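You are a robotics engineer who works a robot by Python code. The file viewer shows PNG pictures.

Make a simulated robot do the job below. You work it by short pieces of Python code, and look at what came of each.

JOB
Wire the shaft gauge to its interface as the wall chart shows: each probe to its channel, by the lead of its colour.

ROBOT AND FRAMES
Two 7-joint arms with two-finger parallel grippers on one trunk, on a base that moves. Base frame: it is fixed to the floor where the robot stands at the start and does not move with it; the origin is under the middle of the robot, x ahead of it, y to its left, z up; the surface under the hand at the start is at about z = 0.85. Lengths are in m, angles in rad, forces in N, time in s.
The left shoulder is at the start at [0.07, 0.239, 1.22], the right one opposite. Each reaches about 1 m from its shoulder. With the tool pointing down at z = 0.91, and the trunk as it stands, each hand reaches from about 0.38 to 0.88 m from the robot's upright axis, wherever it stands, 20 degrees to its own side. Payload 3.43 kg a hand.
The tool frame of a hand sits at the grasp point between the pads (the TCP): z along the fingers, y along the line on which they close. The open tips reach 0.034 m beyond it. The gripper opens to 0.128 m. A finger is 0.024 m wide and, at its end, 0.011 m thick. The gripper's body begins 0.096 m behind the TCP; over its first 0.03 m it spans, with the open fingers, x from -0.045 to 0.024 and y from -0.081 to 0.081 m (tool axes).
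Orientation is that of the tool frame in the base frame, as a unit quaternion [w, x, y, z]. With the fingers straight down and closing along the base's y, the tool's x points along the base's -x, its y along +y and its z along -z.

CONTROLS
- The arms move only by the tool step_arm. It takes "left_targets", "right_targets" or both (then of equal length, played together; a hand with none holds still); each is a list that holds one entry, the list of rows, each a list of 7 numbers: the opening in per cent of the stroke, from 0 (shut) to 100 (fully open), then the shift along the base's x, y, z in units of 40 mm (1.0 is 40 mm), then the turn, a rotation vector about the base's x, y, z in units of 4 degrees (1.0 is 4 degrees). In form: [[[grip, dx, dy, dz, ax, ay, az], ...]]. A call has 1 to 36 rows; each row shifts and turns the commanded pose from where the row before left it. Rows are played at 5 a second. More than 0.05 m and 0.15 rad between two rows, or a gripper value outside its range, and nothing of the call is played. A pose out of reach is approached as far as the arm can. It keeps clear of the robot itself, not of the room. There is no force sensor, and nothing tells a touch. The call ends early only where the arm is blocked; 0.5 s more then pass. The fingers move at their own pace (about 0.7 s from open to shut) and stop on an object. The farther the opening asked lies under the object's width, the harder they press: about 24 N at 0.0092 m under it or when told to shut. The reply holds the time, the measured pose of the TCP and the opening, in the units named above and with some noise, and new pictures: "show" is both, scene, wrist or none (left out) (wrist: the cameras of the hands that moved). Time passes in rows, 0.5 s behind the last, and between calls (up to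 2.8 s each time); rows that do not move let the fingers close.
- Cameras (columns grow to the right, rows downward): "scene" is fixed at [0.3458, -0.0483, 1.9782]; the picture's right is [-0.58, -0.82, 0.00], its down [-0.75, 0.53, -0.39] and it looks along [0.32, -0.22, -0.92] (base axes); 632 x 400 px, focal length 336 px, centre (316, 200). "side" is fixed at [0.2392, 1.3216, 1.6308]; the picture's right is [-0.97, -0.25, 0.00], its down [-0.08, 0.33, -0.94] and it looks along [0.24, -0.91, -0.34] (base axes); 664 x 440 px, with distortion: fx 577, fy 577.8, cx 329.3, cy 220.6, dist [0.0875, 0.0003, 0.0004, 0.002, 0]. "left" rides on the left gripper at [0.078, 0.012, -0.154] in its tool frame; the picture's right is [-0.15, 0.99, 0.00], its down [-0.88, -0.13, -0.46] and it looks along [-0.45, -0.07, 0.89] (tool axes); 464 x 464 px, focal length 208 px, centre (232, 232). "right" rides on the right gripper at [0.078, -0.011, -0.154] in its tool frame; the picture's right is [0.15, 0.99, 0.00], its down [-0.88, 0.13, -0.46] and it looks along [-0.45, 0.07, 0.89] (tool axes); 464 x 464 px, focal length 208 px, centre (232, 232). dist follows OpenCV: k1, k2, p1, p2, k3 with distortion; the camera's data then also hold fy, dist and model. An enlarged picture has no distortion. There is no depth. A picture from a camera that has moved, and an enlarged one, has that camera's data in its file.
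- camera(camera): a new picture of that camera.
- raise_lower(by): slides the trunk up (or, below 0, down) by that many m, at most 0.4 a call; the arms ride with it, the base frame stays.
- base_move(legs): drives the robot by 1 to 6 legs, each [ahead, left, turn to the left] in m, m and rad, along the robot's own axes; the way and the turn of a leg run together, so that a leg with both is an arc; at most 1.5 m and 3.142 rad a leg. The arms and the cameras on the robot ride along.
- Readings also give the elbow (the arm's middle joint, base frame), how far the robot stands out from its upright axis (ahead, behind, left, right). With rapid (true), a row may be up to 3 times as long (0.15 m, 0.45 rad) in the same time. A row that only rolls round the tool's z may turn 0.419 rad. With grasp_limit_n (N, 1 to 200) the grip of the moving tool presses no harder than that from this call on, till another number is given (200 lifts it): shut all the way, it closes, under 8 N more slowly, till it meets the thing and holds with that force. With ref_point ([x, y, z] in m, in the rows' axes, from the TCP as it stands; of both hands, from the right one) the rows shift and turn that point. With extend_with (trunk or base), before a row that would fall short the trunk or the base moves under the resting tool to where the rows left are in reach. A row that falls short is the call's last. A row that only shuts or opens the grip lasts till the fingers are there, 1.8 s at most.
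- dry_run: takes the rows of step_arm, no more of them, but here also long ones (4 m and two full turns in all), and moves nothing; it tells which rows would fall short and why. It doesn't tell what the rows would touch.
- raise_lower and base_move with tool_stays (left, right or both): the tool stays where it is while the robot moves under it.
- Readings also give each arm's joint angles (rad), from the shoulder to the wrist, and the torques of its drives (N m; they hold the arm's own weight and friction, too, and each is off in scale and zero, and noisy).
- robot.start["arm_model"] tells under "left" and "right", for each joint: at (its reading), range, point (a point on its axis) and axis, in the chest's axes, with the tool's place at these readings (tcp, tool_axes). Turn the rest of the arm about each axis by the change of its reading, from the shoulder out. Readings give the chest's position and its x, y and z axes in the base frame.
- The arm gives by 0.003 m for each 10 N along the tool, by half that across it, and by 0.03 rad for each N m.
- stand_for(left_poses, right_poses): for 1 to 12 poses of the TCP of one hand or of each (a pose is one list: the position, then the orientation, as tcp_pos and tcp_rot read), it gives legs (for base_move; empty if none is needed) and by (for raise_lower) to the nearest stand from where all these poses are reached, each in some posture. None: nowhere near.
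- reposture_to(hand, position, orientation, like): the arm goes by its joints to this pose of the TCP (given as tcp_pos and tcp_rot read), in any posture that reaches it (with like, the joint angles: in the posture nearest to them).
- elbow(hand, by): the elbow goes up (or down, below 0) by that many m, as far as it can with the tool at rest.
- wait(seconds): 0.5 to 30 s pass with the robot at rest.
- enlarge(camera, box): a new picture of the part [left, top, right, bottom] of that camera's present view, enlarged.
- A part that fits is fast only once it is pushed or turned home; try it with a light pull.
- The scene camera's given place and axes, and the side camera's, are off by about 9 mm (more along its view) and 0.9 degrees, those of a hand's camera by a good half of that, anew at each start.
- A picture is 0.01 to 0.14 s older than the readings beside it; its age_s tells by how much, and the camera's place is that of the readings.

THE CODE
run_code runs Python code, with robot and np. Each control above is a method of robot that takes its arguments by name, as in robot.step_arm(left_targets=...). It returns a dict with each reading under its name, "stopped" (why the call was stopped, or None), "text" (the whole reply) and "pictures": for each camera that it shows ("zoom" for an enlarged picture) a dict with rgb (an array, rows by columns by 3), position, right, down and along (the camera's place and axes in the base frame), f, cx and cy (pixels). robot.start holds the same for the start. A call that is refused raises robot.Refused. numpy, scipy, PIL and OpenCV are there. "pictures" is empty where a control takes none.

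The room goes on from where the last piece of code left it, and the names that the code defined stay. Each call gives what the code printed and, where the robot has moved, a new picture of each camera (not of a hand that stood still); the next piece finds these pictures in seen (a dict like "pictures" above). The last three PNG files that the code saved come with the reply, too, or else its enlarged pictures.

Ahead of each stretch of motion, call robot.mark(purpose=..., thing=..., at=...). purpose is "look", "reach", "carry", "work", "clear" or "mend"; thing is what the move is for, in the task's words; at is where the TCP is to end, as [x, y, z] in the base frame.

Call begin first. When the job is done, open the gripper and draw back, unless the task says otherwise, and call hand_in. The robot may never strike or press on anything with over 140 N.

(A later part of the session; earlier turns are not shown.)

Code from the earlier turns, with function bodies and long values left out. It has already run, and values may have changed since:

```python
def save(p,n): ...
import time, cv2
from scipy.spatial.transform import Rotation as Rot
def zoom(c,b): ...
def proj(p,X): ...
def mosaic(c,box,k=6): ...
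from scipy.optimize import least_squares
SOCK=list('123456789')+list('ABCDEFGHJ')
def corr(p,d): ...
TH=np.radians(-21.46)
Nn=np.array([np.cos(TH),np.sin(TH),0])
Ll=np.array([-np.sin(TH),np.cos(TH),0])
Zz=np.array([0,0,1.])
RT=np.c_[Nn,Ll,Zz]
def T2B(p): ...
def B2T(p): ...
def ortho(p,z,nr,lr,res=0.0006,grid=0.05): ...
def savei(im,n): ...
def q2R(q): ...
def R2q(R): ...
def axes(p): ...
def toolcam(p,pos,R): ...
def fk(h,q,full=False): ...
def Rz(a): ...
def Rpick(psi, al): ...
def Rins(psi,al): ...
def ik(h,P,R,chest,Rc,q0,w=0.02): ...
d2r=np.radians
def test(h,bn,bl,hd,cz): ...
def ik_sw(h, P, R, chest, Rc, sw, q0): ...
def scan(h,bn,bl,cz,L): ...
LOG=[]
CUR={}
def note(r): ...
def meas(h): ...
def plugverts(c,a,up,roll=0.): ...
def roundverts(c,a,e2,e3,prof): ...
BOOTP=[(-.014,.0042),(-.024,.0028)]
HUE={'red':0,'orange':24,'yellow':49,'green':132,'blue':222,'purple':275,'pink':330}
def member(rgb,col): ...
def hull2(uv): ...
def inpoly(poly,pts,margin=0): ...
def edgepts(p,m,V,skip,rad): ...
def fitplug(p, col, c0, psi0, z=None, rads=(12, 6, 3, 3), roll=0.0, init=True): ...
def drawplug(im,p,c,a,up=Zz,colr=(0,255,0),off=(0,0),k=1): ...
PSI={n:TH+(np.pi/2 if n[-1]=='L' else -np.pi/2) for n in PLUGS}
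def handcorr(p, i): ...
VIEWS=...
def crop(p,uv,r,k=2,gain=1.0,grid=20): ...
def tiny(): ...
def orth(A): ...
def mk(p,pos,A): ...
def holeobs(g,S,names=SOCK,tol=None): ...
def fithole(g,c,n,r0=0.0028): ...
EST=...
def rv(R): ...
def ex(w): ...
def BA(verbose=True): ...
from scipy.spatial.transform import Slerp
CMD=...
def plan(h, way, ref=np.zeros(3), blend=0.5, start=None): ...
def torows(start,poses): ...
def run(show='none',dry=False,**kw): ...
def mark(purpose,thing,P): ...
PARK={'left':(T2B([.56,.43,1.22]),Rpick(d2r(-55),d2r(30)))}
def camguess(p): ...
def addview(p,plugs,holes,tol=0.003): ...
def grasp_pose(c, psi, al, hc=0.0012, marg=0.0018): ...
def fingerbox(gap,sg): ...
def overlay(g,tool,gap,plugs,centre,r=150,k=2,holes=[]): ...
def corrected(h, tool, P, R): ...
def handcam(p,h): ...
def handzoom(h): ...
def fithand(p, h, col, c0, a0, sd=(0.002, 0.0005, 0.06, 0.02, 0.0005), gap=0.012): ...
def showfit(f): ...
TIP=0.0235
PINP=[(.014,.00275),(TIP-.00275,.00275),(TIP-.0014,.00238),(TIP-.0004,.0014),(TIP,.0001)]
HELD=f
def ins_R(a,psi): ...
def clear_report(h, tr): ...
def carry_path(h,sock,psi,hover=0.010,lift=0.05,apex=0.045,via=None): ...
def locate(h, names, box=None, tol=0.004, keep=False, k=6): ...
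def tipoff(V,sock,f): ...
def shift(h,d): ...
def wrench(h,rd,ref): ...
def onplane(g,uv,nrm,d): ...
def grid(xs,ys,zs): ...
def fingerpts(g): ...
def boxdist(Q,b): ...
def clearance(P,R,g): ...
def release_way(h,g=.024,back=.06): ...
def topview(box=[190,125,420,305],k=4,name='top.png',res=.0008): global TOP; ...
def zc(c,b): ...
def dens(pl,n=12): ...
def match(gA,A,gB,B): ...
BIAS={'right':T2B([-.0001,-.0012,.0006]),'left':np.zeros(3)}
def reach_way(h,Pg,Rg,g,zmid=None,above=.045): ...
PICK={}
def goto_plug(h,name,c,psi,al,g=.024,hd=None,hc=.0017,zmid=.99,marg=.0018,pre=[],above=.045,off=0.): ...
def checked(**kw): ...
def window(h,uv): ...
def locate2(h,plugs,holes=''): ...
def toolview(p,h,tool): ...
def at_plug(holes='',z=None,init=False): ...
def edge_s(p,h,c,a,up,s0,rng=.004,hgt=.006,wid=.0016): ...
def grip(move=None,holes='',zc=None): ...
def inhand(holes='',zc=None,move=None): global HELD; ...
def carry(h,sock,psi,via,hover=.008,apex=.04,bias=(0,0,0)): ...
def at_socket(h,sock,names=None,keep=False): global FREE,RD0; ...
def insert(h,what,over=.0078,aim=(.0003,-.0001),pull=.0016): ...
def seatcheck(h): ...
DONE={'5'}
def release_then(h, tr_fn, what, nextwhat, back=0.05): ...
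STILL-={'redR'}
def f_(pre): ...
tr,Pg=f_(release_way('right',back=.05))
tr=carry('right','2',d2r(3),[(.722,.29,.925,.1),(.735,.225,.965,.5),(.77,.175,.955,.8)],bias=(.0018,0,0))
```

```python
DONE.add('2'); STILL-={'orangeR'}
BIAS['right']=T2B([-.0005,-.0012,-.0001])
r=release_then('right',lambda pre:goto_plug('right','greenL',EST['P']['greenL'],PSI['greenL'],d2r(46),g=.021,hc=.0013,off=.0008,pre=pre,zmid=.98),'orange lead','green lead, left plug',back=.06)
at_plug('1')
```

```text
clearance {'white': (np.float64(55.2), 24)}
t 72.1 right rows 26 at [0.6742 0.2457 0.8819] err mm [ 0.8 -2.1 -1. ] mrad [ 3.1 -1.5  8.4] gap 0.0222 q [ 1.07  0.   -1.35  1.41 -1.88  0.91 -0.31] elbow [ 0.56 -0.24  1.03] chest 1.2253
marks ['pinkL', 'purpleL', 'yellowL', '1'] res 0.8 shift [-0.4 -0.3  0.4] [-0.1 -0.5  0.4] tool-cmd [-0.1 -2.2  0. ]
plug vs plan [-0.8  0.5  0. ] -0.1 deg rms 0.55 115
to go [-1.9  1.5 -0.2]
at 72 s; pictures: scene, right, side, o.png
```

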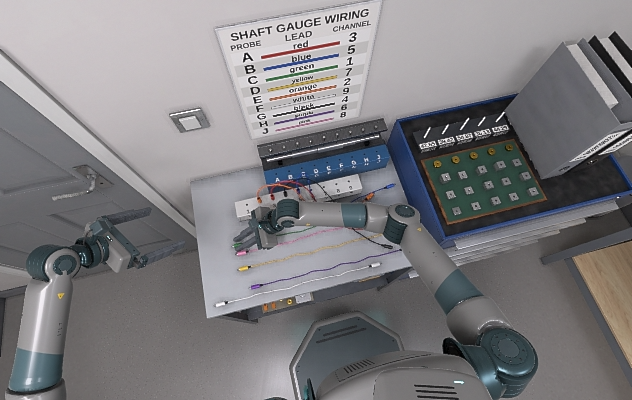

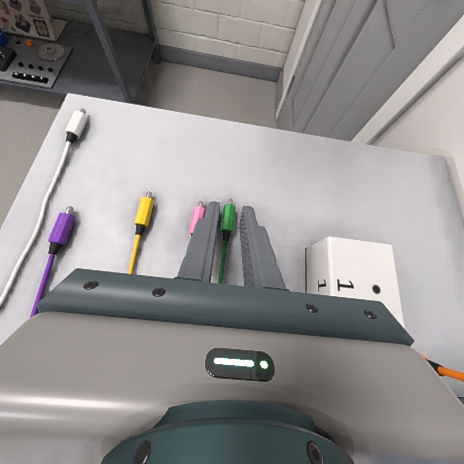

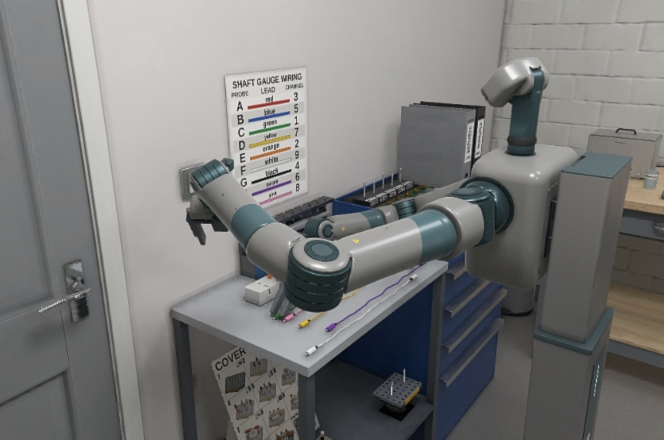

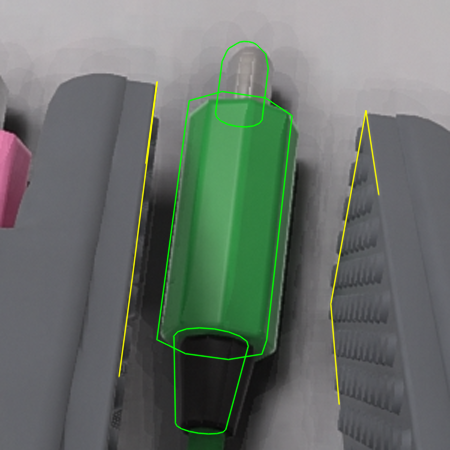

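```python
grip(move=T2B([-.0013,.0007,-.0002]),holes='1')
tr=carry('right','1',d2r(8),[(.675,.275,.915,.12),(.71,.235,.955,.5),(.765,.21,.95,.8)],bias=(.002,.0008,0))
checked(right=tr); mark('carry','green lead, plug to channel 1',tr[-1][0]); r=run(right=tr)
V=at_socket('right','1',names='16789')
```

```text
t 72.8 right rows 2 at [0.6723 0.2458 0.8836] err mm [ 0.2 -2.6  0.9] mrad [ 1.8 -1.9  5.2] gap 0.0114 q [ 1.07  0.   -1.35  1.41 -1.88  0.91 -0.31] elbow [ 0.56 -0.24  1.03] chest 1.2253
marks ['pinkL', 'purpleL', 'yellowL', '1'] res 0.9 shift [-0.1 -0.9 -0.5] [-0.1 -0.6  0.9] tool-cmd [ 0.  -2.3 -0. ]
front 0.12 (28) rear -0.80 (17) len 28.62
in hand [-4.7  0.  34.6] pitch 46.2 C2 margin 2.9 axis over C1 4.8
min clearance {'white': array([20.4, 28. ])}
t 77.8 right rows 21 at [0.768  0.2036 0.9477] err mm [-1.7 -1.   0. ] mrad [-1.   2.4 -0.7] gap 0.0114 q [ 1.63 -0.26 -1.94  1.39 -2.26  1.25 -1.37] elbow [ 0.59 -0.14  1.24] chest 1.2253
slip front -0.12 (24) rear -0.12 (35)
holes 1 px 0.01 max 0.0 shift [-0.4  0.4 -0.6] [0.  0.1 0. ] tool-cmd [-1.  -0.7 -0.3]
tip - socket (n,l,z) mm [ 0.81 -0.    7.61] lean deg [-0.3 -0. ]
at 78 s; pictures: scene, right, side, o.png
```

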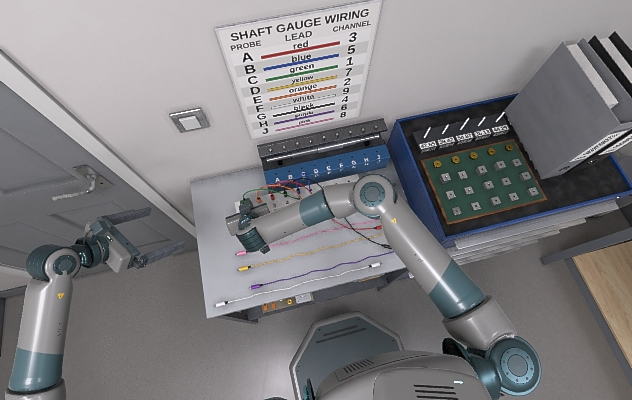

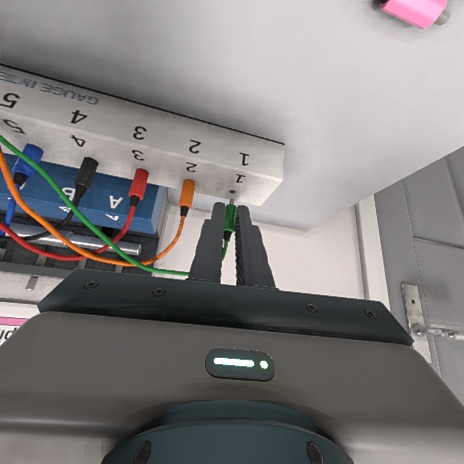

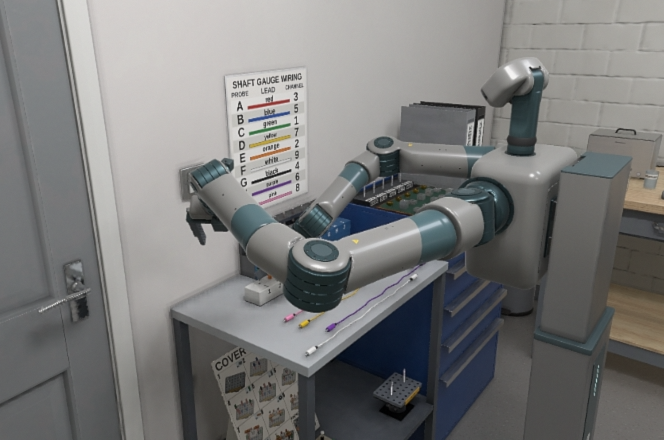

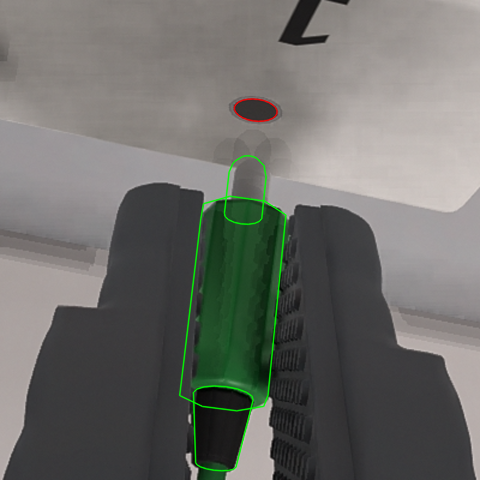

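```python
def patch(g,c,hn=.012,hl=.010,res=.0002):
    ns=np.arange(-hn,hn+1e-9,res); ls=np.arange(-hl,hl+1e-9,res); LLl,NNn=np.meshgrid(ls,ns)
    uv=proj(g,c+NNn[...,None]*Nn+LLl[...,None]*Ll)-.5
    if uv.min()<0 or uv[...,0].max()>g['rgb'].shape[1]-1 or uv[...,1].max()>g['rgb'].shape[0]-1: return None
    return cv2.remap(g['rgb'].astype(np.float32).mean(2),uv[...,0].astype(np.float32),uv[...,1].astype(np.float32),cv2.INTER_LINEAR)
TPL={}
for n in SOCK:
    c=EST['S'][n]+T2B([-.026 if n.isdigit() else -.022,0,0])
    for vi in ((4,2,3) if n.isdigit() else {'A':(0,),'H':(3,),'J':(3,)}.get(n,(4,))):
        t=patch(VIEWS[vi]['g'],c,.0105,.009)
        if t is not None: TPL[n]=(c,t); break
savei(np.vstack([np.hstack([TPL[n][1][::-1,::-1] for n in row]) for row in('ABCDEFGHJ','123456789')]).astype(np.uint8),'tpl.png')
def glyphobs(g,names,rng=.004):
    out={}
    for n in names:
        c,t=TPL[n]
        if (c-g['position'])@g['along']<.05: continue
        w=patch(g,c,.0105+rng,.009+rng)
        if w is None: continue
        cc=cv2.matchTemplate(w,t,cv2.TM_CCOEFF_NORMED); i,j=np.unravel_index(cc.argmax(),cc.shape)
        if cc.max()<.88 or not(0<i<cc.shape[0]-1 and 0<j<cc.shape[1]-1): continue
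        sub=lambda a,b,c_:.5*(a-c_)/(a-2*b+c_)
        dn=(i+sub(*cc[i-1:i+2,j])-(cc.shape[0]-1)/2)*.0002; dl=(j+sub(*cc[i,j-1:j+2])-(cc.shape[1]-1)/2)*.0002
        out[n]=proj(g,c+dn*Nn+dl*Ll)
    return out
def locate(h,names,box=None,tol=.004,keep=False,k=6):
    row='123456789' if list(names)[0].isdigit() else 'ABCDEFGHJ'; names=[n for n in names if n not in DONE]
    p0=robot.camera(camera=h)['pictures'][h]; p0['cam']=h; g0=camguess(p0)
    uv=np.array([proj(g0,W) for n in row for W in(EST['S'][n],TPL[n][0])]); ok=(uv[:,0]>40)&(uv[:,0]<424)&(uv[:,1]>8)&(uv[:,1]<290); uv=uv[ok]
    box=[max(0,int(uv[:,0].min()-22)),max(0,int(uv[:,1].min()-14)),min(464,int(uv[:,0].max()+22)),min(464,int(uv[:,1].max()+12))]
    p=mosaic(h,box,k); g=camguess(p); X=EST['X'][h]; R0=axes(g)@X[1].T; p0_=g['position']-R0@X[0]
    def cam(x):
        R=ex(x[3:])@R0; return mk(p,p0_+x[:3]+R@X[0],R@X[1]),p0_+x[:3],R
    x=np.zeros(6)
    for it in range(2):
        ho=holeobs(cam(x)[0],EST['S'],names,tol if it==0 else .0015); go=glyphobs(cam(x)[0],row,.005 if it==0 else .002)
        if not ho and not go: print('no landmarks'); return None
        W=np.array([EST['S'][n] for n in ho]+[TPL[n][0] for n in go]); U=np.array([ho[n][0] for n in ho]+[go[n] for n in go]); sd=np.r_[[.4]*len(ho),[.8]*len(go)][:,None]
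        s=least_squares(lambda x:np.r_[((proj(cam(x)[0],W)-U)/sd).ravel(),x[:3]/.001,x[3:]/.0015],x,loss='soft_l1',x_scale=.001); x=s.x
    c,pt,Rt=cam(x); e=proj(c,W)-U
    print('holes',''.join(ho),'glyphs',''.join(go),'px %.2f'%np.sqrt((e**2).mean()),'max %.1f'%np.abs(e).max(),'shift',np.round(B2T(x[:3])*1e3,1),np.round(B2T(x[3:])*1e3,1),'tool-cmd',np.round(B2T(pt-CMD[h][0])*1e3,1))
    V=dict(cam=h,p=p,g=c,rd=dict(CUR),obs={n:(ho[n][0],.4) for n in ho},tool=(pt,Rt))
    if keep: VIEWS.append(V)
    return V
V=locate('right','16789'); HELD['d']=tipoff(V,'1',HELD); FREE=V['tool'][0]-CMD['right'][0]
```

```text
holes 1 glyphs 123 px 0.13 max 0.2 shift [-0.6  0.4 -0.4] [-0.6  0.4  0.4] tool-cmd [-1.2 -0.7 -0.1]
tip - socket (n,l,z) mm [ 0.6  -0.02  7.77] lean deg [-0.3 -0.1]
at 78 s; pictures: tpl.png
```

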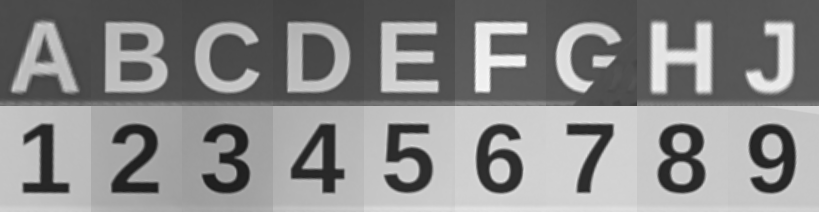

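```python
TPL['G']=(TPL['G'][0],patch(VIEWS[3]['g'],TPL['G'][0],.0105,.009))
insert('right','green lead, press plug into channel 1 and pull lightly',aim=(.0005,-.0001))
```

```text
t 80.4 right rows 11 at [0.7704 0.2036 0.9301] err mm [ 0.9 -0.9 -1.3] mrad [-8.1 -1.4  2.7] gap 0.0114 q [ 1.6  -0.26 -1.96  1.38 -2.28  1.24 -1.36] elbow [ 0.59 -0.14  1.22] chest 1.225
slip front -0.12 (20) rear -0.24 (38) force [-1.9  0.8  2.9]
holes  glyphs 123 px 0.14 max 0.3 shift [-2.1  0.2 -0.3] [ 0.1  0.1 -0.1] tool-cmd [-1.3 -0.9 -2.1]
tip - socket (n,l,z) mm [  0.56  -0.41 -10.4 ] lean deg [-0.1 -0.4]
lag vs free mm [-0.1 -0.2 -2. ]
at 80 s; pictures: scene, right, side, o.png
```

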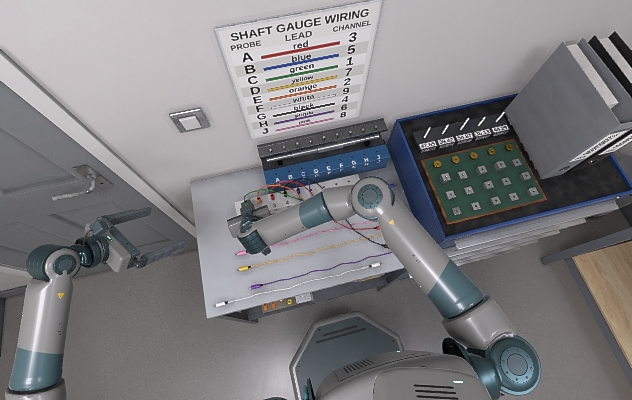

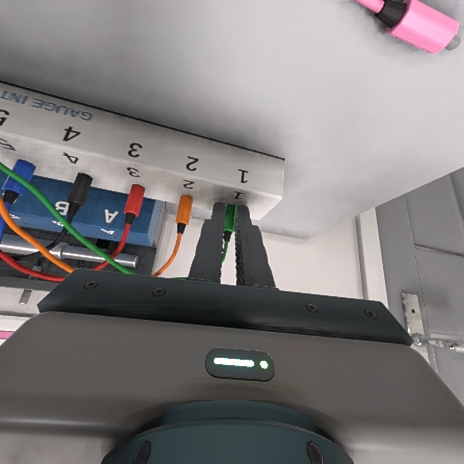

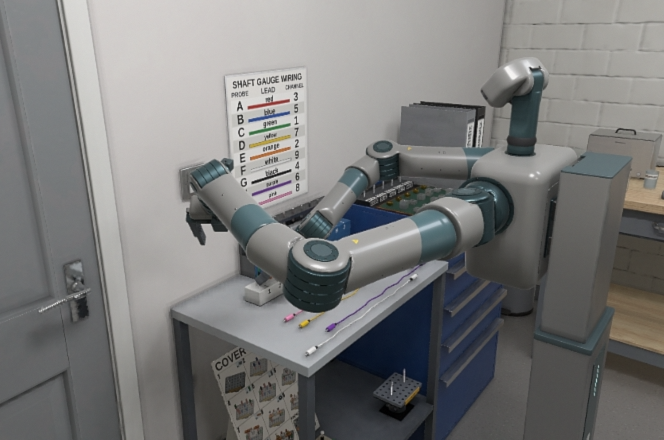

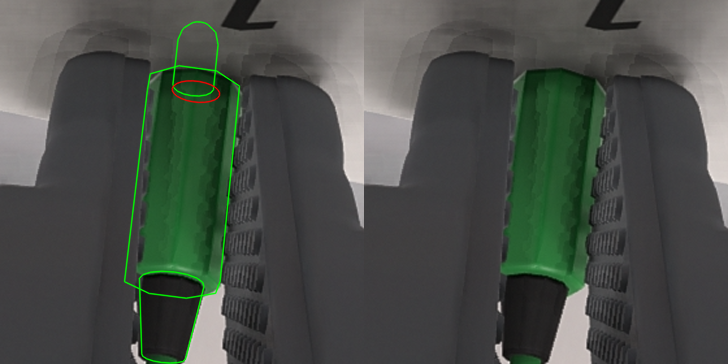

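```python
DONE.add('1'); STILL-={'greenR'}
PARK['right']=(T2B([.66,-.46,1.14]),Rpick(d2r(62),d2r(44)))
h='right'; CMD[h][2]=.012; way=release_way(h,back=.06); R0_=CMD[h][1]; sl=Slerp([0,1],Rot.from_matrix([R0_,PARK[h][1]]))
way+=[dict(P=T2B([.68,.12,1.08]),R=sl(.2).as_matrix(),v=.22),dict(P=T2B([.66,-.15,1.13]),R=sl(.6).as_matrix(),v=.22),dict(P=PARK[h][0],R=PARK[h][1],v=.22)]
tr=plan(h,way); checked(right=tr); mark('clear','green lead, right hand out of the way',PARK[h][0]); r=run(right=tr)
topview(); save(zoom('left',[225,0,445,220]),'l.png'); save(zoom('right',[60,0,300,240]),'r.png')
```

```text
t 86.9 right rows 25 at [ 0.6597 -0.4619  1.1396] err mm [-0.3 -1.9 -0.4] mrad [-5.7  1.1  4.8] gap 0.0236 q [ 1.35  1.44 -1.09  1.83 -1.04  1.24 -0.72] elbow [ 0.27 -0.7   1.22] chest 1.226
at 87 s; pictures: scene, right, side, top.png, l.png, r.png
```

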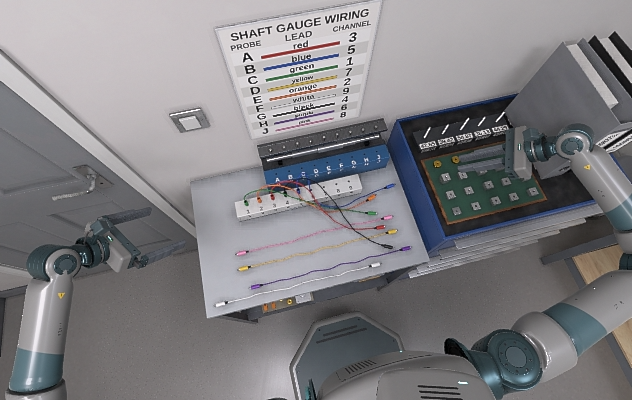

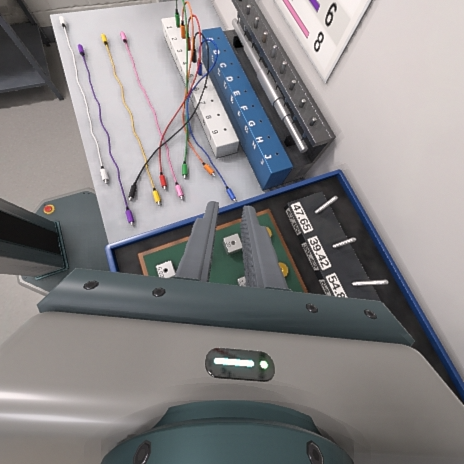

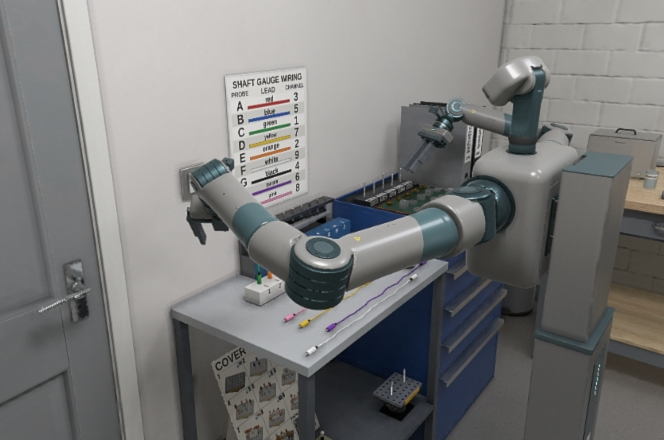

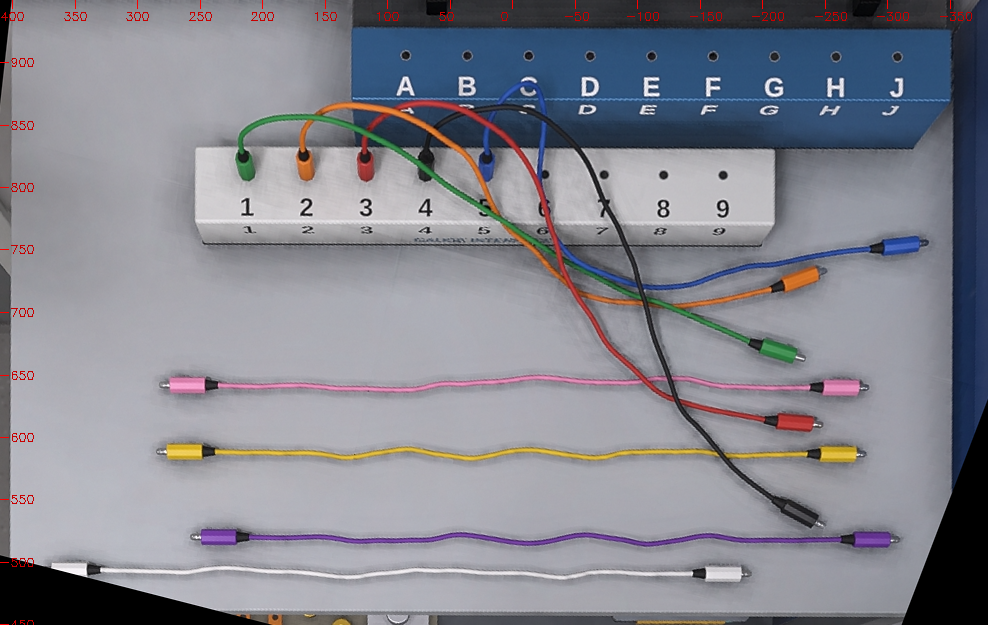

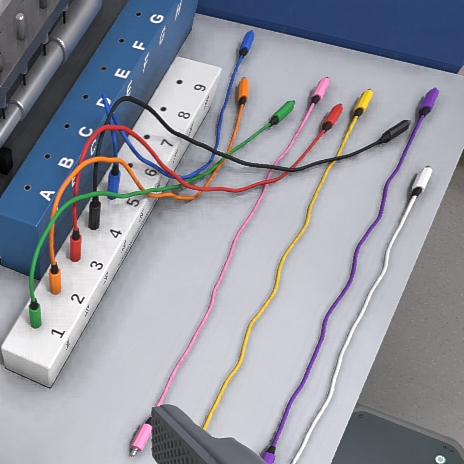

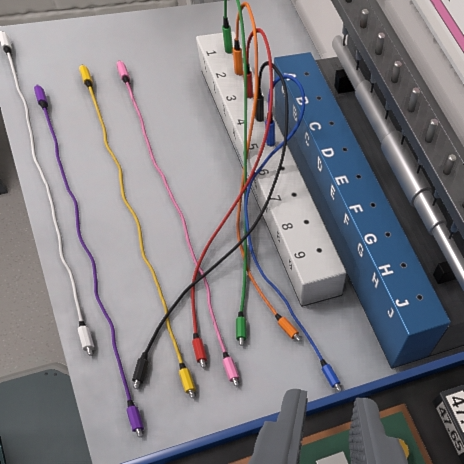

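```python
src=r'''
import numpy as np, cv2
from scipy.spatial import cKDTree
import scipy.sparse as sp, scipy.sparse.linalg as spl
NS=30; DS=0.0161; LAM=0.07; MU=0.5; MUC=.3; PW=0.12
ZT=.8496; BX=[([.7555,-.1995,.8],[.815,.247,.8945]),([.835,-.321,.8],[.96,.125,.9293]),([.904,-.325,.9],[.96,.127,1.0]),([.47,-.9,0],[.96,-.368,.957]),([.955,-1,0],[1.2,1,2]),([.463,-.353,.5],[1,.402,ZT])]
# nodes: 0 pin end of plug, 1 boot end, ..., NS+1 boot end, NS+2 pin end
NN=NS+3; REST=np.r_[.038,np.full(NS,DS),.038]; RAD=np.r_[.006,.003,np.full(NS-1,.002),.003,.006]
def sdfbox(X,lo,hi):
    lo=np.array(lo);hi=np.array(hi); d=np.maximum(lo-X,X-hi); sg=np.where(X>(lo+hi)/2,1.,-1.); o=np.maximum(d,0); no=np.linalg.norm(o,axis=1)
    n=np.where(no[:,None]>0,o/np.maximum(no,1e-12)[:,None],np.eye(3)[d.argmax(1)])*sg
    return no+np.minimum(d.max(1),0),n
def segseg(p,q,a,b):
    u=q-p;v=b-a;w=p-a;A=(u*u).sum(1);B=(u*v).sum(1);C=(v*v).sum(1);D=(u*w).sum(1);E=(v*w).sum(1)
    s=np.clip((B*E-C*D)/np.maximum(A*C-B*B,1e-14),0,1); t=np.clip((B*s+E)/C,0,1); s=np.clip((B*t-D)/A,0,1)
    return s,t
GB=[([-.012,-.018,-.01],[.012,.018,.03]),([-.012,-.023,-.1],[.012,.023,-.01]),([-.045,-.075,-.14],[.024,.075,-.096]),([-.045,-.05,-.29],[.045,.05,-.14]),([.04,-.022,-.185],[.1,.022,-.14])]
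class Sim:
    def __init__(s,X,fixed): s.X={k:v.copy() for k,v in X.items()}; s.fixed={k:set(v) for k,v in fixed.items()}; s.tool=None
    def copy(s): return Sim(s.X,s.fixed)
    def step(s,targets={},its=5,drag=.25):
        ks=list(s.X); X0=np.vstack([s.X[k] for k in ks]); X=X0.copy(); n=len(X); fx=np.zeros(n,bool); K=len(ks)
        for i,k in enumerate(ks):
            if 0 in s.fixed[k]: fx[i*NN:i*NN+2]=True
            if 1 in s.fixed[k]: fx[i*NN+NN-2:i*NN+NN]=True
        for (k,e),(pin,boot) in targets.items():
            o=ks.index(k)*NN; X[o+(0 if e==0 else NN-1)]=pin; X[o+(1 if e==0 else NN-2)]=boot
        off=(np.arange(K)*NN)[:,None]; sa=(off+np.arange(NN-1)).ravel(); rest=np.tile(REST,K); bi=(off+np.arange(1,NN-1)).ravel(); rad=np.tile(RAD,K)
        la=np.tile(REST[:-1],K); lb=np.tile(REST[1:],K); kb=LAM**3/DS*np.tile(np.r_[2,np.ones(NN-4),2],K)
        m=np.tile(np.r_[PW/2,PW/2,np.full(NS-1,DS),PW/2,PW/2],K); free=np.repeat(~fx,3); srad=np.tile(np.r_[.0055,np.full(NS,.002),.0055],K)
        mid=(X0[sa]+X0[sa+1])/2; pr=cKDTree(mid).query_pairs(.04,output_type='ndarray'); pr=pr[np.abs(pr[:,0]-pr[:,1])>3]; A=sa[pr[:,0]];B=sa[pr[:,1]]
        u,t=segseg(X0[A],X0[A+1],X0[B],X0[B+1]); dv=X0[A]*(1-u[:,None])+X0[A+1]*u[:,None]-X0[B]*(1-t[:,None])-X0[B+1]*t[:,None]; dd=np.linalg.norm(dv,axis=1); rr=srad[pr[:,0]]+srad[pr[:,1]]
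        k_=dd<rr+.009; A,B,u,t,dv,dd,rr=A[k_],B[k_],u[k_],t[k_],dv[k_],dd[k_],rr[k_]; cn=dv/np.maximum(dd,1e-9)[:,None]
        for it in range(its):
            rows=[];cols=[];vals=[];res=[];c0=[0]
            def add(idx,J,r):
                k=len(r); 
                for i_,j_ in zip(idx,J):
                    rows.append(np.repeat(c0[0]+np.arange(k),3)); cols.append((3*i_[:,None]+np.arange(3)).ravel()); vals.append(j_.ravel())
                res.append(r); c0[0]+=k
            e=X[sa+1]-X[sa]; l=np.linalg.norm(e,axis=1); w=np.sqrt(3000.); add([sa+1,sa],[w*e/l[:,None],-w*e/l[:,None]],w*(l-rest))
            ten=np.maximum(3000*(l-rest),0).clip(0,3)/l
            w=np.sqrt(kb); b=(X[bi+1]-X[bi])/lb[:,None]-(X[bi]-X[bi-1])/la[:,None]
            for d in range(3):
                E=np.eye(3)[d]; add([bi+1,bi,bi-1],[(w/lb)[:,None]*E,-(w/lb+w/la)[:,None]*E,(w/la)[:,None]*E],w*b[:,d])
                add([sa+1,sa],[np.sqrt(ten)[:,None]*E,-np.sqrt(ten)[:,None]*E],0*l)
            KC=150.; fr=np.zeros(n); ob=[sdfbox(X,*b_) for b_ in BX]
            if s.tool is not None:
                for b_ in GB:
                    d,nr=sdfbox((X-s.tool[0])@s.tool[1],*b_); ob.append((d,nr@s.tool[1].T))
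            for j,(d,nr) in enumerate(ob):
                i_=np.where((d<rad+.0003)&~fx)[0]
                if len(i_):
                    add([i_],[np.sqrt(KC)*nr[i_]],np.sqrt(KC)*np.minimum(d[i_]-rad[i_],0))
                    if j<len(BX): fr[i_]+=MU*np.clip(KC*(rad[i_]-d[i_]),0,.3)
            if len(A):
                g=((X[A]*(1-u[:,None])+X[A+1]*u[:,None]-X[B]*(1-t[:,None])-X[B+1]*t[:,None])*cn).sum(1)-rr; k_=g<.0003; w=np.sqrt(KC*3)
                if k_.any(): add([A[k_],A[k_]+1,B[k_],B[k_]+1],[w*cn[k_]*(1-u[k_,None]),w*cn[k_]*u[k_,None],-w*cn[k_]*(1-t[k_,None]),-w*cn[k_]*t[k_,None]],w*np.minimum(g[k_],0))
            J=sp.csr_matrix((np.concatenate(vals),(np.concatenate(rows),np.concatenate(cols))),shape=(c0[0],3*n)); r=np.concatenate(res)
            D=X-X0; kf=np.repeat(drag+fr/np.sqrt((D**2).sum(1)+1e-4**2),3); gr=J.T@r+kf*D.ravel(); gr[2::3]+=m
            H=(J.T@J+sp.diags(kf+.6)).tocsc()[free][:,free]; dx=np.zeros(3*n); dx[free]=-spl.spsolve(H,gr[free]); dx=dx.reshape(-1,3)
            X=X+dx*np.minimum(1,.002/np.maximum(np.linalg.norm(dx,axis=1).max(),1e-9))
        for i,k in enumerate(ks): s.X[k]=X[i*NN:(i+1)*NN]
'''
open('rod.py','w').write(src)
import importlib,sys,os; sys.path.insert(0,os.getcwd()); import rod; importlib.reload(rod)
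# trace the present leads in 3D: two-view carving along a smooth curve
def fullview(c,box,k=3):
    return camguess(mosaic(c,box,k))
GV=[TOP,fullview('left',[225,0,445,220]),fullview('right',[60,0,300,240])]
def cmask(rgb,col):
    f=rgb.astype(np.float32); hsv=cv2.cvtColor(f/255,cv2.COLOR_RGB2HSV)
    if col=='black': return (f.max(2)<62)&(hsv[...,1]<.3)
    if col=='white': return (f.min(2)>205)
    dh=np.abs((hsv[...,0]-HUE[col]+180)%360-180); return (dh<(8 if col=='blue' else 13))&(hsv[...,1]>(.25 if col=='pink' else .5))&(hsv[...,2]>.25)
def carve(col,views,need=None,res=.003,lim=((.48,.95),(-.35,.40),(.85,1.2))):
    Q=grid(*[np.arange(a,b,res) for a,b in lim]) if False else np.stack(np.meshgrid(*[np.arange(a,b,res) for a,b in lim],indexing='ij'),-1).reshape(-1,3)
    for g in views:
        m=cv2.dilate(cmask(g['rgb'],col).astype(np.uint8),np.ones((3,3))); uv=proj(g,Q@RT.T).astype(int)
        ins=(uv[:,0]>=0)&(uv[:,1]>=0)&(uv[:,0]<m.shape[1])&(uv[:,1]<m.shape[0]); ok=~ins; ok[ins]=m[uv[ins,1],uv[ins,0]]>0
        if g is views[0]: ok&=ins; cnt=np.zeros(len(Q))
        cnt=(cnt+ins)[ok]; Q=Q[ok]
    return Q[cnt>=(need or len(views))]
RGB={'red':(220,30,30),'orange':(240,130,20),'yellow':(220,190,0),'green':(20,150,50),'blue':(30,70,230),'purple':(140,40,200),'pink':(250,120,190),'black':(0,0,0),'white':(160,160,160)}
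def plot3(pts={},curves={},name='sim.png',res=.0013,ret=False):
    W=int(.8/res); top=np.full((int(.52/res),W,3),255,np.uint8); fr=np.full((int(.33/res),W,3),255,np.uint8)
    ft=lambda X:np.c_[(.42-X[:,1])/res,(.97-X[:,0])/res].astype(np.int32); ff=lambda X:np.c_[(.42-X[:,1])/res,(1.17-X[:,2])/res].astype(np.int32)
    for lo,hi in rod.BX[:3]+rod.BX[5:]:
        B=np.array([lo,hi])
        for im,f in((top,ft),(fr,ff)): a,b=f(B); cv2.rectangle(im,tuple(map(int,a)),tuple(map(int,b)),(170,170,170),1)
    for n in SOCK:
        a=ft(B2T(EST['S'][n])[None])[0]; cv2.circle(top,tuple(map(int,a)),3,(90,90,90),1); cv2.putText(top,n,(int(a[0])-4,int(a[1])+17),0,.35,(120,120,120),1)
    for im,f in((top,ft),(fr,ff)):
        for c,Q in pts.items():
            for a in f(Q): cv2.circle(im,tuple(map(int,a)),1,tuple(int(127+x/2) for x in RGB[c]),-1)
        for c,X in curves.items():
            cv2.polylines(im,[f(X)],False,RGB[c],1 if pts else 2,cv2.LINE_AA)
            for s_ in(X[:2],X[-2:]): cv2.polylines(im,[f(s_)],False,RGB[c],5)
    im=np.vstack([top,fr])
    if ret: return im
    savei(im,name)
CV={c:carve(c,GV) for c in('green','orange','red','black','blue')}; plot3(CV)
```

```text
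at 87 s; pictures: sim.png
```

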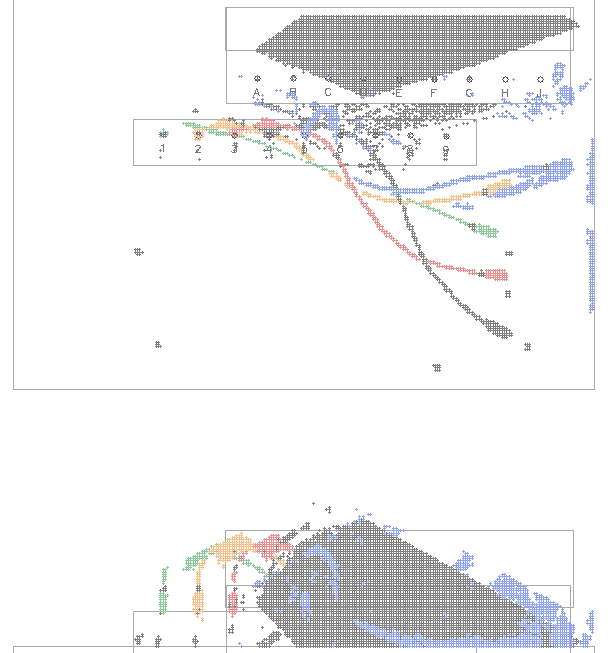

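```python
def initcable(col):
    a=B2T(EST['P'][col+'L']); b=B2T(EST['P'][col+'R']); da=B2T([np.cos(PSI[col+'L']),np.sin(PSI[col+'L']),0]); db=B2T([np.cos(PSI[col+'R']),np.sin(PSI[col+'R']),0])
    A=a-da*.024; B=b-db*.024; t=np.linspace(0,1,rod.NS+1)[:,None]
    X=A*(2*t**3-3*t**2+1)-da*.3*(t**3-2*t**2+t)+B*(3*t**2-2*t**3)+db*.3*(t**3-t**2); X[2:-2,2]=.8517
    if col=='blue': X[1:-1,2]+=.004
    return np.vstack([a+da*.014,X,b+db*.014])
def simop(S,col,end,sock,psi,via,al=48,apex=.04,nsub=3,settle=40,frames=None):
    X=S.X[col]; pin,boot=(X[0],X[1]) if end==0 else (X[-1],X[-2]); a=(pin-boot)*[1,1,0]; a/=np.linalg.norm(a); c=pin-a*.014; c[2]=.8556; ab=T2B(a)
    Pg,Rg=grasp_pose(T2B(c),np.arctan2(ab[1],ab[0]),d2r(al)); ct=Rg.T@(T2B(c)-Pg); at=Rg.T@ab; tip=ct+at*TIP; Ri=ins_R(at,d2r(psi)); sl=Slerp([0,1],Rot.from_matrix([Rg,Ri])); So=EST['S'][sock]
    way=[dict(P=Pg+Rg@tip+[0,0,.015],v=.1/nsub)]+[dict(P=T2B(v[:3]),R=sl(v[3]).as_matrix() if np.isscalar(v[3]) else v[3],v=.08/nsub,w=.4/nsub) for v in via]+[dict(P=So+[0,0,apex],R=sl(.95).as_matrix(),v=.08/nsub,w=.4/nsub),dict(P=So-[0,0,.0097],R=Ri,v=.06/nsub)]
    tr=plan('left',way,ref=tip,start=[Pg,Rg,0],blend=1.5*nsub); S.fixed[col].add(end)
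    for i,(p,R,g) in enumerate(tr):
        S.tool=(B2T(p),RT.T@R); S.step({(col,end):(B2T(p+R@(ct+at*.014)),B2T(p+R@(ct-at*.024)))},its=4)
        if frames is not None and i in(len(tr)//2,len(tr)-1): frames.append({k:v.copy() for k,v in S.X.items()})
    for k in range(12): S.tool=(B2T(p-R[:,2]*.006*k),RT.T@R); S.step(its=3)
    S.tool=None
    for k in range(settle): S.step(its=3)
HIST=[('blue','5',0,[(.722,.215,.925,.15),(.755,.09,.95,.55)],48),('black','4',0,[(.555,.31,.93,.12),(.60,.19,.985,.45),(.72,.09,.97,.78)],48),('red','3',0,[(.635,.30,.925,.12),(.665,.21,.975,.45),(.74,.135,.965,.78)],48),('orange','2',3,[(.722,.29,.925,.1),(.735,.225,.965,.5),(.77,.175,.955,.8)],32),('green','1',8,[(.675,.275,.915,.12),(.71,.235,.955,.5),(.765,.21,.95,.8)],46)]
def over_top(X,g=None,res=.0008):
    im=ortho(TOP,EST['zp'],(0.5,0.95),(-.36,.28),res); im=(im*.55+110).astype(np.uint8)
    for c,x in X.items():
        W=x@RT.T; o=TOP['position']; W=(o+(W-o)*((EST['zp']-o[2])/(W[:,2]-o[2]))[:,None])@RT
        cv2.polylines(im,[np.c_[(.28-W[:,1])/res,(.95-W[:,0])/res].astype(np.int32)],False,RGB[c],1,cv2.LINE_AA)
    return im
t0=time.time(); SS={}
for lam in(.055,.08):
    rod.LAM=lam; cols=[h_[0] for h_ in HIST]; S=rod.Sim({c:initcable(c) for c in cols},{c:[] for c in cols})
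    for c,s_,ps,via,al in HIST: simop(S,c,0,s_,ps,via,al,nsub=2)
    SS[lam]=S; print(lam,{c:round(S.X[c][:,2].max(),3) for c in cols},time.time()-t0)
savei(np.hstack([over_top(SS[l].X,res=.001) for l in SS]),'sim.png')
```

```text
0.055 {'blue': np.float64(0.952), 'black': np.float64(0.951), 'red': np.float64(0.951), 'orange': np.float64(0.949), 'green': np.float64(0.955)} 10.386456966400146
0.08 {'blue': np.float64(0.965), 'black': np.float64(0.963), 'red': np.float64(0.964), 'orange': np.float64(0.963), 'green': np.float64(0.963)} 21.74688959121704
at 87 s; pictures: sim.png
```

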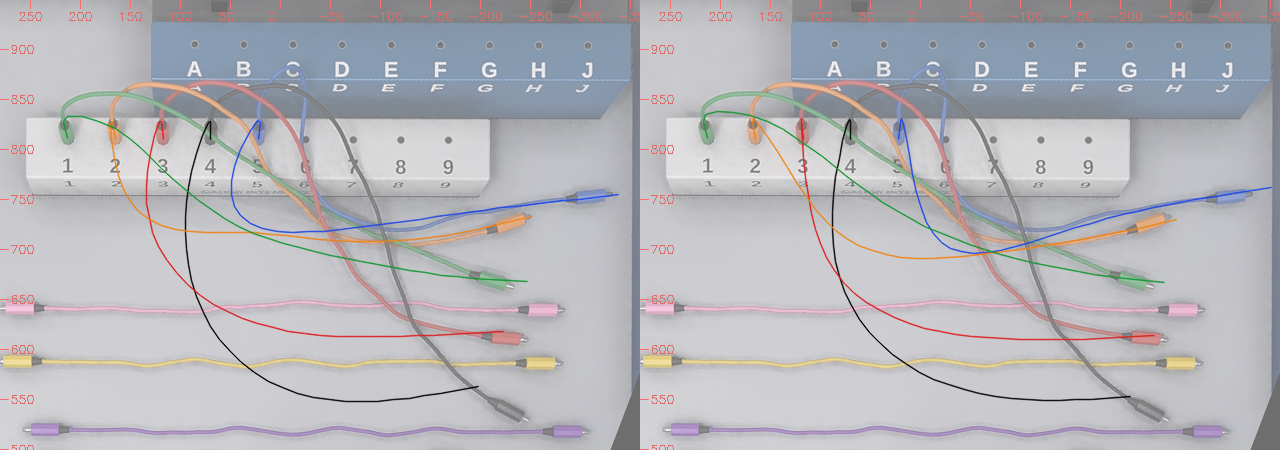

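```python
def refine(g,names='6789ABCDEFGHJ'):
    # trim a parked hand camera's pose on the visible sockets
    x=np.zeros(6); ho=holeobs(g,EST['S'],[n for n in names if n not in DONE],.005)
    if len(ho)<3: print('few holes',list(ho)); return g
    W=np.array([EST['S'][n] for n in ho]); U=np.array([v[0] for v in ho.values()])
    s=least_squares(lambda x:np.r_[((proj(corr(g,x),W)-U)/.4).ravel(),x[:3]/.0012,x[3:]/.002],x,loss='soft_l1',x_scale=.001)
    print('refine',''.join(ho),np.round(s.x*1e3,1)); return corr(g,s.x)
def view_at(cam,W,g0=None):
    Wd,Hd={'scene':(632,400),'side':(664,440)}.get(cam,(464,464))
    if g0 is None: p0=robot.camera(camera=cam)['pictures'][cam]; p0['cam']=cam; g0=camguess(p0)
    f0={'scene':(335.9,316,200),'side':(577,329.3,220.6)}.get(cam,(208.1,232,232)); b=dict(g0,f=f0[0],cx=f0[1],cy=f0[2]); b.pop('fy',None); uv=proj(b,W)
    l=min(max(uv[0]-Wd/12,0),Wd-Wd/6); t=min(max(uv[1]-Hd/12,0),Hd-Hd/6); p=zoom(cam,[l,t,l+Wd/6,t+Hd/6]); p['cam']=cam
    return mk(p,g0['position'],axes(g0))
def fit3d(views,col,c0,psi0,rads=(12,7,4,4),sdz=.004):
    x=np.r_[c0,psi0,0.]; ms=[member(g['rgb'],col) for g in views]
    def geo(x):
        a=np.array([np.cos(x[3])*np.cos(x[4]),np.sin(x[3])*np.cos(x[4]),np.sin(x[4])]); V,e2,e3=plugverts(x[:3],a,Zz); return x[:3],a,V,e2,e3
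    for rad in rads:
        c,a,V,e2,e3=geo(x); D=[]
        for g,m in zip(views,ms):
            E=edgepts(g,m,V,[hull2(proj(g,roundverts(c,a,e2,e3,pr))) for pr in(PINP,BOOTP)],rad)
            if len(E)>5: D.append((g,)+tuple(np.array([e[k] for e in E]) for k in range(5)))
        def f(y):
            V=geo(y)[2]; r=[]
            for g,I,J,T,N,Q in D: uv=proj(g,V); r.append(((uv[I]*(1-T[:,None])+uv[J]*T[:,None]-Q)*N).sum(1))
            return np.concatenate(r+[[(y[2]-EST['zp'])/sdz,y[4]/.2]])
        s=least_squares(f,x,loss='soft_l1',f_scale=.7,x_scale=[.001,.001,.001,.05,.05]); x=s.x
    c,a=geo(x)[:2]; return dict(c=c,a=a,psi=x[3],pitch=x[4],rms=np.sqrt(np.mean(s.fun**2)))
def findplug(name,nl,hd,cams_,show=True):
    c0=T2B([nl[0],nl[1],EST['zp']]); vs=[view_at(c,c0,g) for c,g in cams_]; psi=TH+d2r(hd)
    f=fitplug(vs[0],name[:-1],c0,psi,rads=(8,5,4),init=name[:5] not in('black','white'))
    f=fit3d(vs,name[:-1],f['c'],f['psi'],rads=(7,5,4,4))
    print(name,np.round(B2T(f['c']),4),'heading %.1f pitch %.1f rms %.2f'%(np.degrees(f['psi']-TH),np.degrees(f['pitch']),f['rms']))
    f['im']=np.hstack([overlay(g,None,0,[(f['c'],f['a'],Zz)],f['c'],60,2) for g in vs]); return f
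GR=refine(fullview('right',[170,20,290,190],6))
FP={n:findplug(n,nl,hd,[('scene',None),('right',GR)]) for n,nl,hd in[('blackR',(.5395,-.2285),-122),('redR',(.612,-.226),-95),('greenR',(.669,-.213),-107),('orangeR',(.727,-.231),-69),('blueR',(.753,-.311),-83)]}
savei(np.hstack([FP[n]['im'] for n in('blackR','redR')]),'o.png')
```

```text
refine 789ABCDEFGHJ [-0.3 -0.5  0.   0.8 -0.1  1.1]
blackR [ 0.5395 -0.2297  0.8547] heading -118.3 pitch -1.7 rms 1.26
redR [ 0.6119 -0.2253  0.8553] heading -95.2 pitch 1.4 rms 0.39
greenR [ 0.6691 -0.2126  0.8559] heading -107.2 pitch 3.6 rms 0.55
orangeR [ 0.7266 -0.2285  0.8542] heading -72.0 pitch 3.6 rms 0.40
blueR [ 0.7535 -0.3093  0.854 ] heading -86.1 pitch 8.2 rms 0.76
at 87 s; pictures: o.png
```

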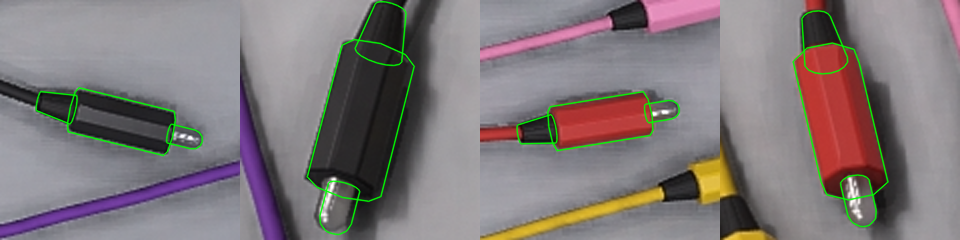

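```python
h='left'; t=VIEWS[7]['tool']; print(B2T(t[0]-CMD[h][0])*1e3,B2T(rv(t[1]@CMD[h][1].T))*1e3)
CMD[h][0]=np.mean([l['left_tcp_pos'] for l in LOG[-12:]],0); CMD[h][1]=Rot.from_matrix([q2R(l['left_tcp_rot']) for l in LOG[-12:]]).mean().as_matrix()
print(B2T(t[0]-CMD[h][0])*1e3)
c=FP['blackR']['c'].copy(); c[2]=EST['zp']; psi=TH+d2r(-120)
Pg,Rg=grasp_pose(c,psi,d2r(50)); PICK.update(h=h,name='blackR',c=c,psi=psi,al=d2r(50),hd=None,marg=.0018,g=.021,off=0)
sl=Slerp([0,1],Rot.from_matrix([CMD[h][1],Rg]))
tr=plan(h,[dict(P=T2B([.60,.05,1.08]),R=sl(.6).as_matrix(),g=.021,v=.22),dict(P=Pg+[0,0,.07]-Rg[:,2]*.015,R=Rg,v=.22),dict(P=Pg+[0,0,.018],v=.1)])
checked(left=tr); mark('reach','black lead, right plug',Pg); r=run(left=tr)
STILL={'pinkL','pinkR','yellowL','yellowR','purpleL','purpleR','whiteL','whiteR'}
at_plug()
```

```text
[-2.2781  3.0945  0.7047] [ 0.9313 -0.8742  2.1148]
[ 0.1796  0.1875 -0.1619]
t 92.4 left rows 21 at [ 0.551  -0.2104  0.8994] err mm [ 0.6  0.5 -0.3] mrad [ 3.1 -1.4  6.2] gap 0.0212 q [ 1.16  0.26 -1.48  1.74 -1.38  0.94 -0.82] elbow [0.57 0.28 1.05] chest 1.2189
marks ['purpleR', 'pinkR', 'yellowR'] res 1.1 shift [0.8 0.7 0. ] [ 0.1 -0.   0. ] tool-cmd [ 0.6  0.2 -0.2]
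plug vs plan [-1.2 -0.3  0. ] 1.7 deg rms 0.78 109
to go [ -1.8  -0.5 -17.8]
at 92 s; pictures: scene, left, side, o.png
```

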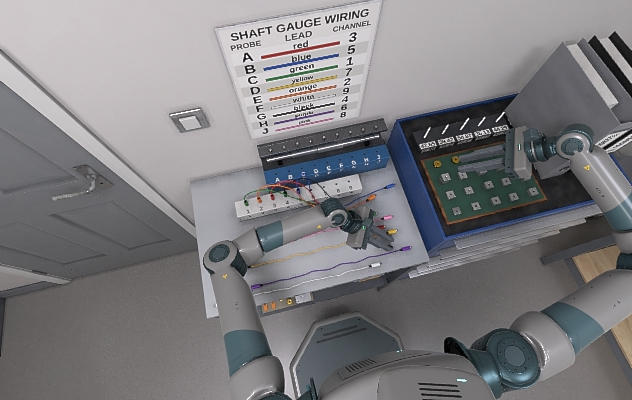

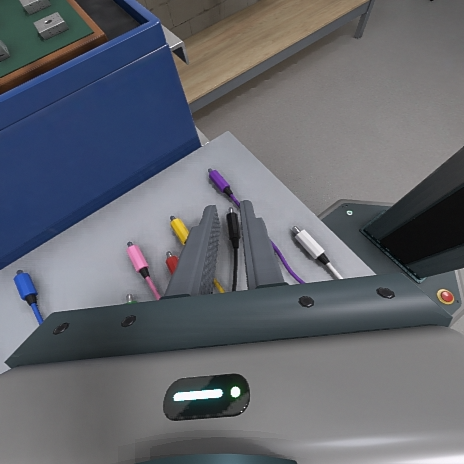

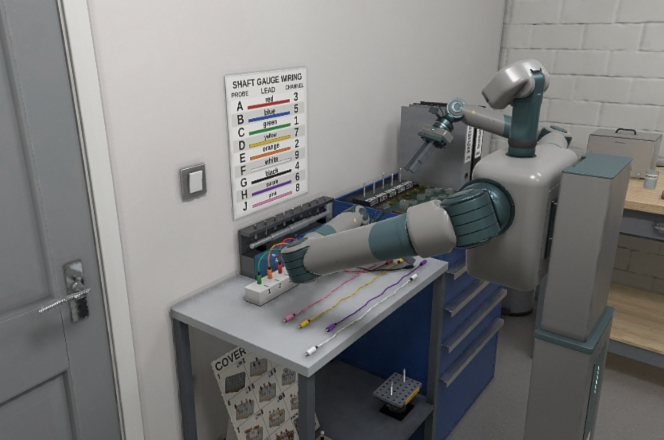

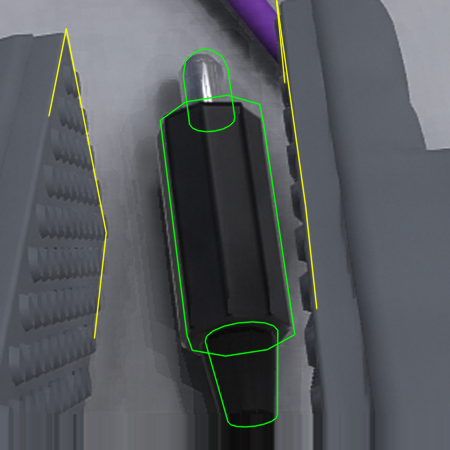

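```python
h='left'; mv=T2B([-.0009,-.0003,-.0178]); P=CMD[h][0]+mv
tr=plan(h,[dict(P=P,v=.05)],blend=.35)+[[P,CMD[h][1],0.]]
r=run(left=tr); inhand(move=mv)
```

```text
t 94.1 left rows 5 at [ 0.5484 -0.2122  0.882 ] err mm [-1.  -1.   0.1] mrad [2.1 2.6 4.9] gap 0.0119 q [ 1.13  0.25 -1.49  1.72 -1.39  0.94 -0.85] elbow [0.57 0.28 1.04] chest 1.2189
marks ['purpleR', 'pinkR'] res 0.4 shift [1.5 1.2 0. ] [ 0.  -0.   0.2] tool-cmd [ 0.8 -0.  -0.2]
front -0.52 (54) rear -1.60 (5) len 28.78
in hand [-6.   0.  33.4] pitch 50.0 C2 margin 2.0 axis over C1 4.8
at 94 s; pictures: scene, left, side, o.png
```

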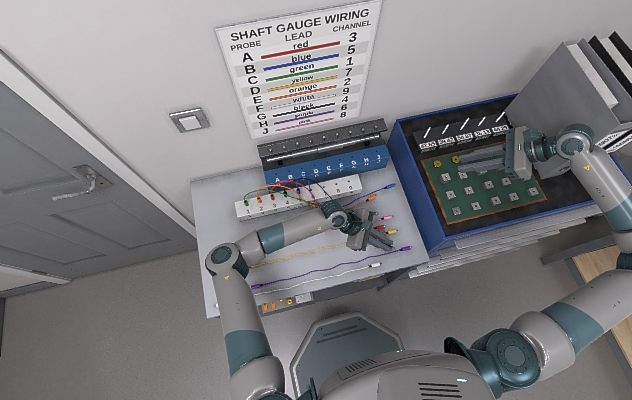

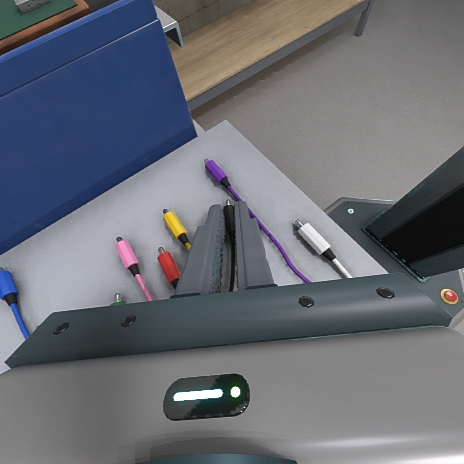

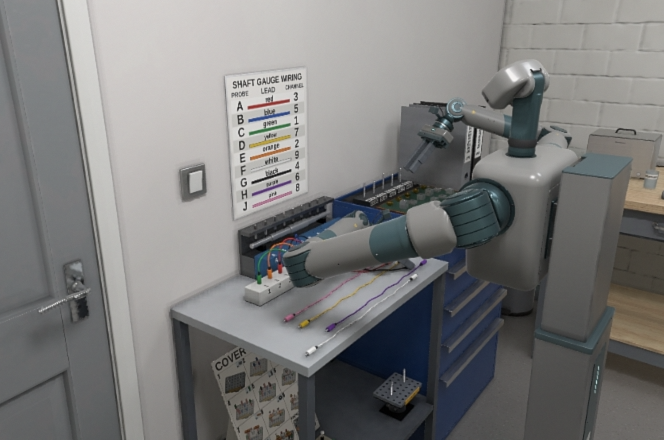

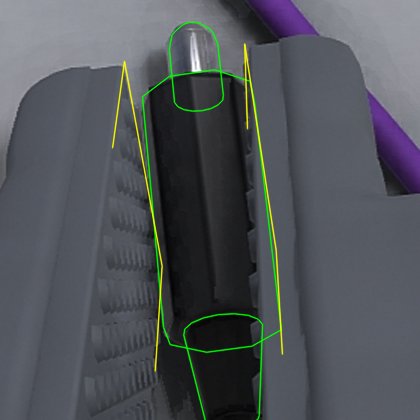

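```python
tr=carry('left','G',d2r(-3),[(.555,-.235,.925,.12),(.66,-.235,1.0,.5),(.80,-.205,1.0,.84)])
checked(left=tr); mark('carry','black lead, plug to probe G',tr[-1][0]); r=run(left=tr)
V=at_socket('left','G',keep=True); save(zoom('right',[110,0,310,200]),'r.png')
```

```text
min clearance {'rail': array([ 30.7, 111. ]), 'blue': array([ 19.5, 132. ])}
t 98.4 left rows 19 at [ 0.8412 -0.1907  0.9828] err mm [ 0.3 -1.3  0.1] mrad [-1.   2.   4.2] gap 0.0119 q [ 1.69 -0.08 -1.89  1.38 -2.12  1.21 -1.53] elbow [0.6  0.14 1.26] chest 1.2194
slip front 0.00 (23) rear 1.28 (24)
holes CDEGHJ glyphs DEGHJ px 0.19 max 0.5 shift [-0.8  0.2 -0.3] [1.4 0.7 0.5] tool-cmd [-0.1 -0.8  0. ]
tip - socket (n,l,z) mm [-0.25 -0.61  7.96] lean deg [-0.2  0. ]
at 98 s; pictures: scene, left, side, o.png, r.png
```

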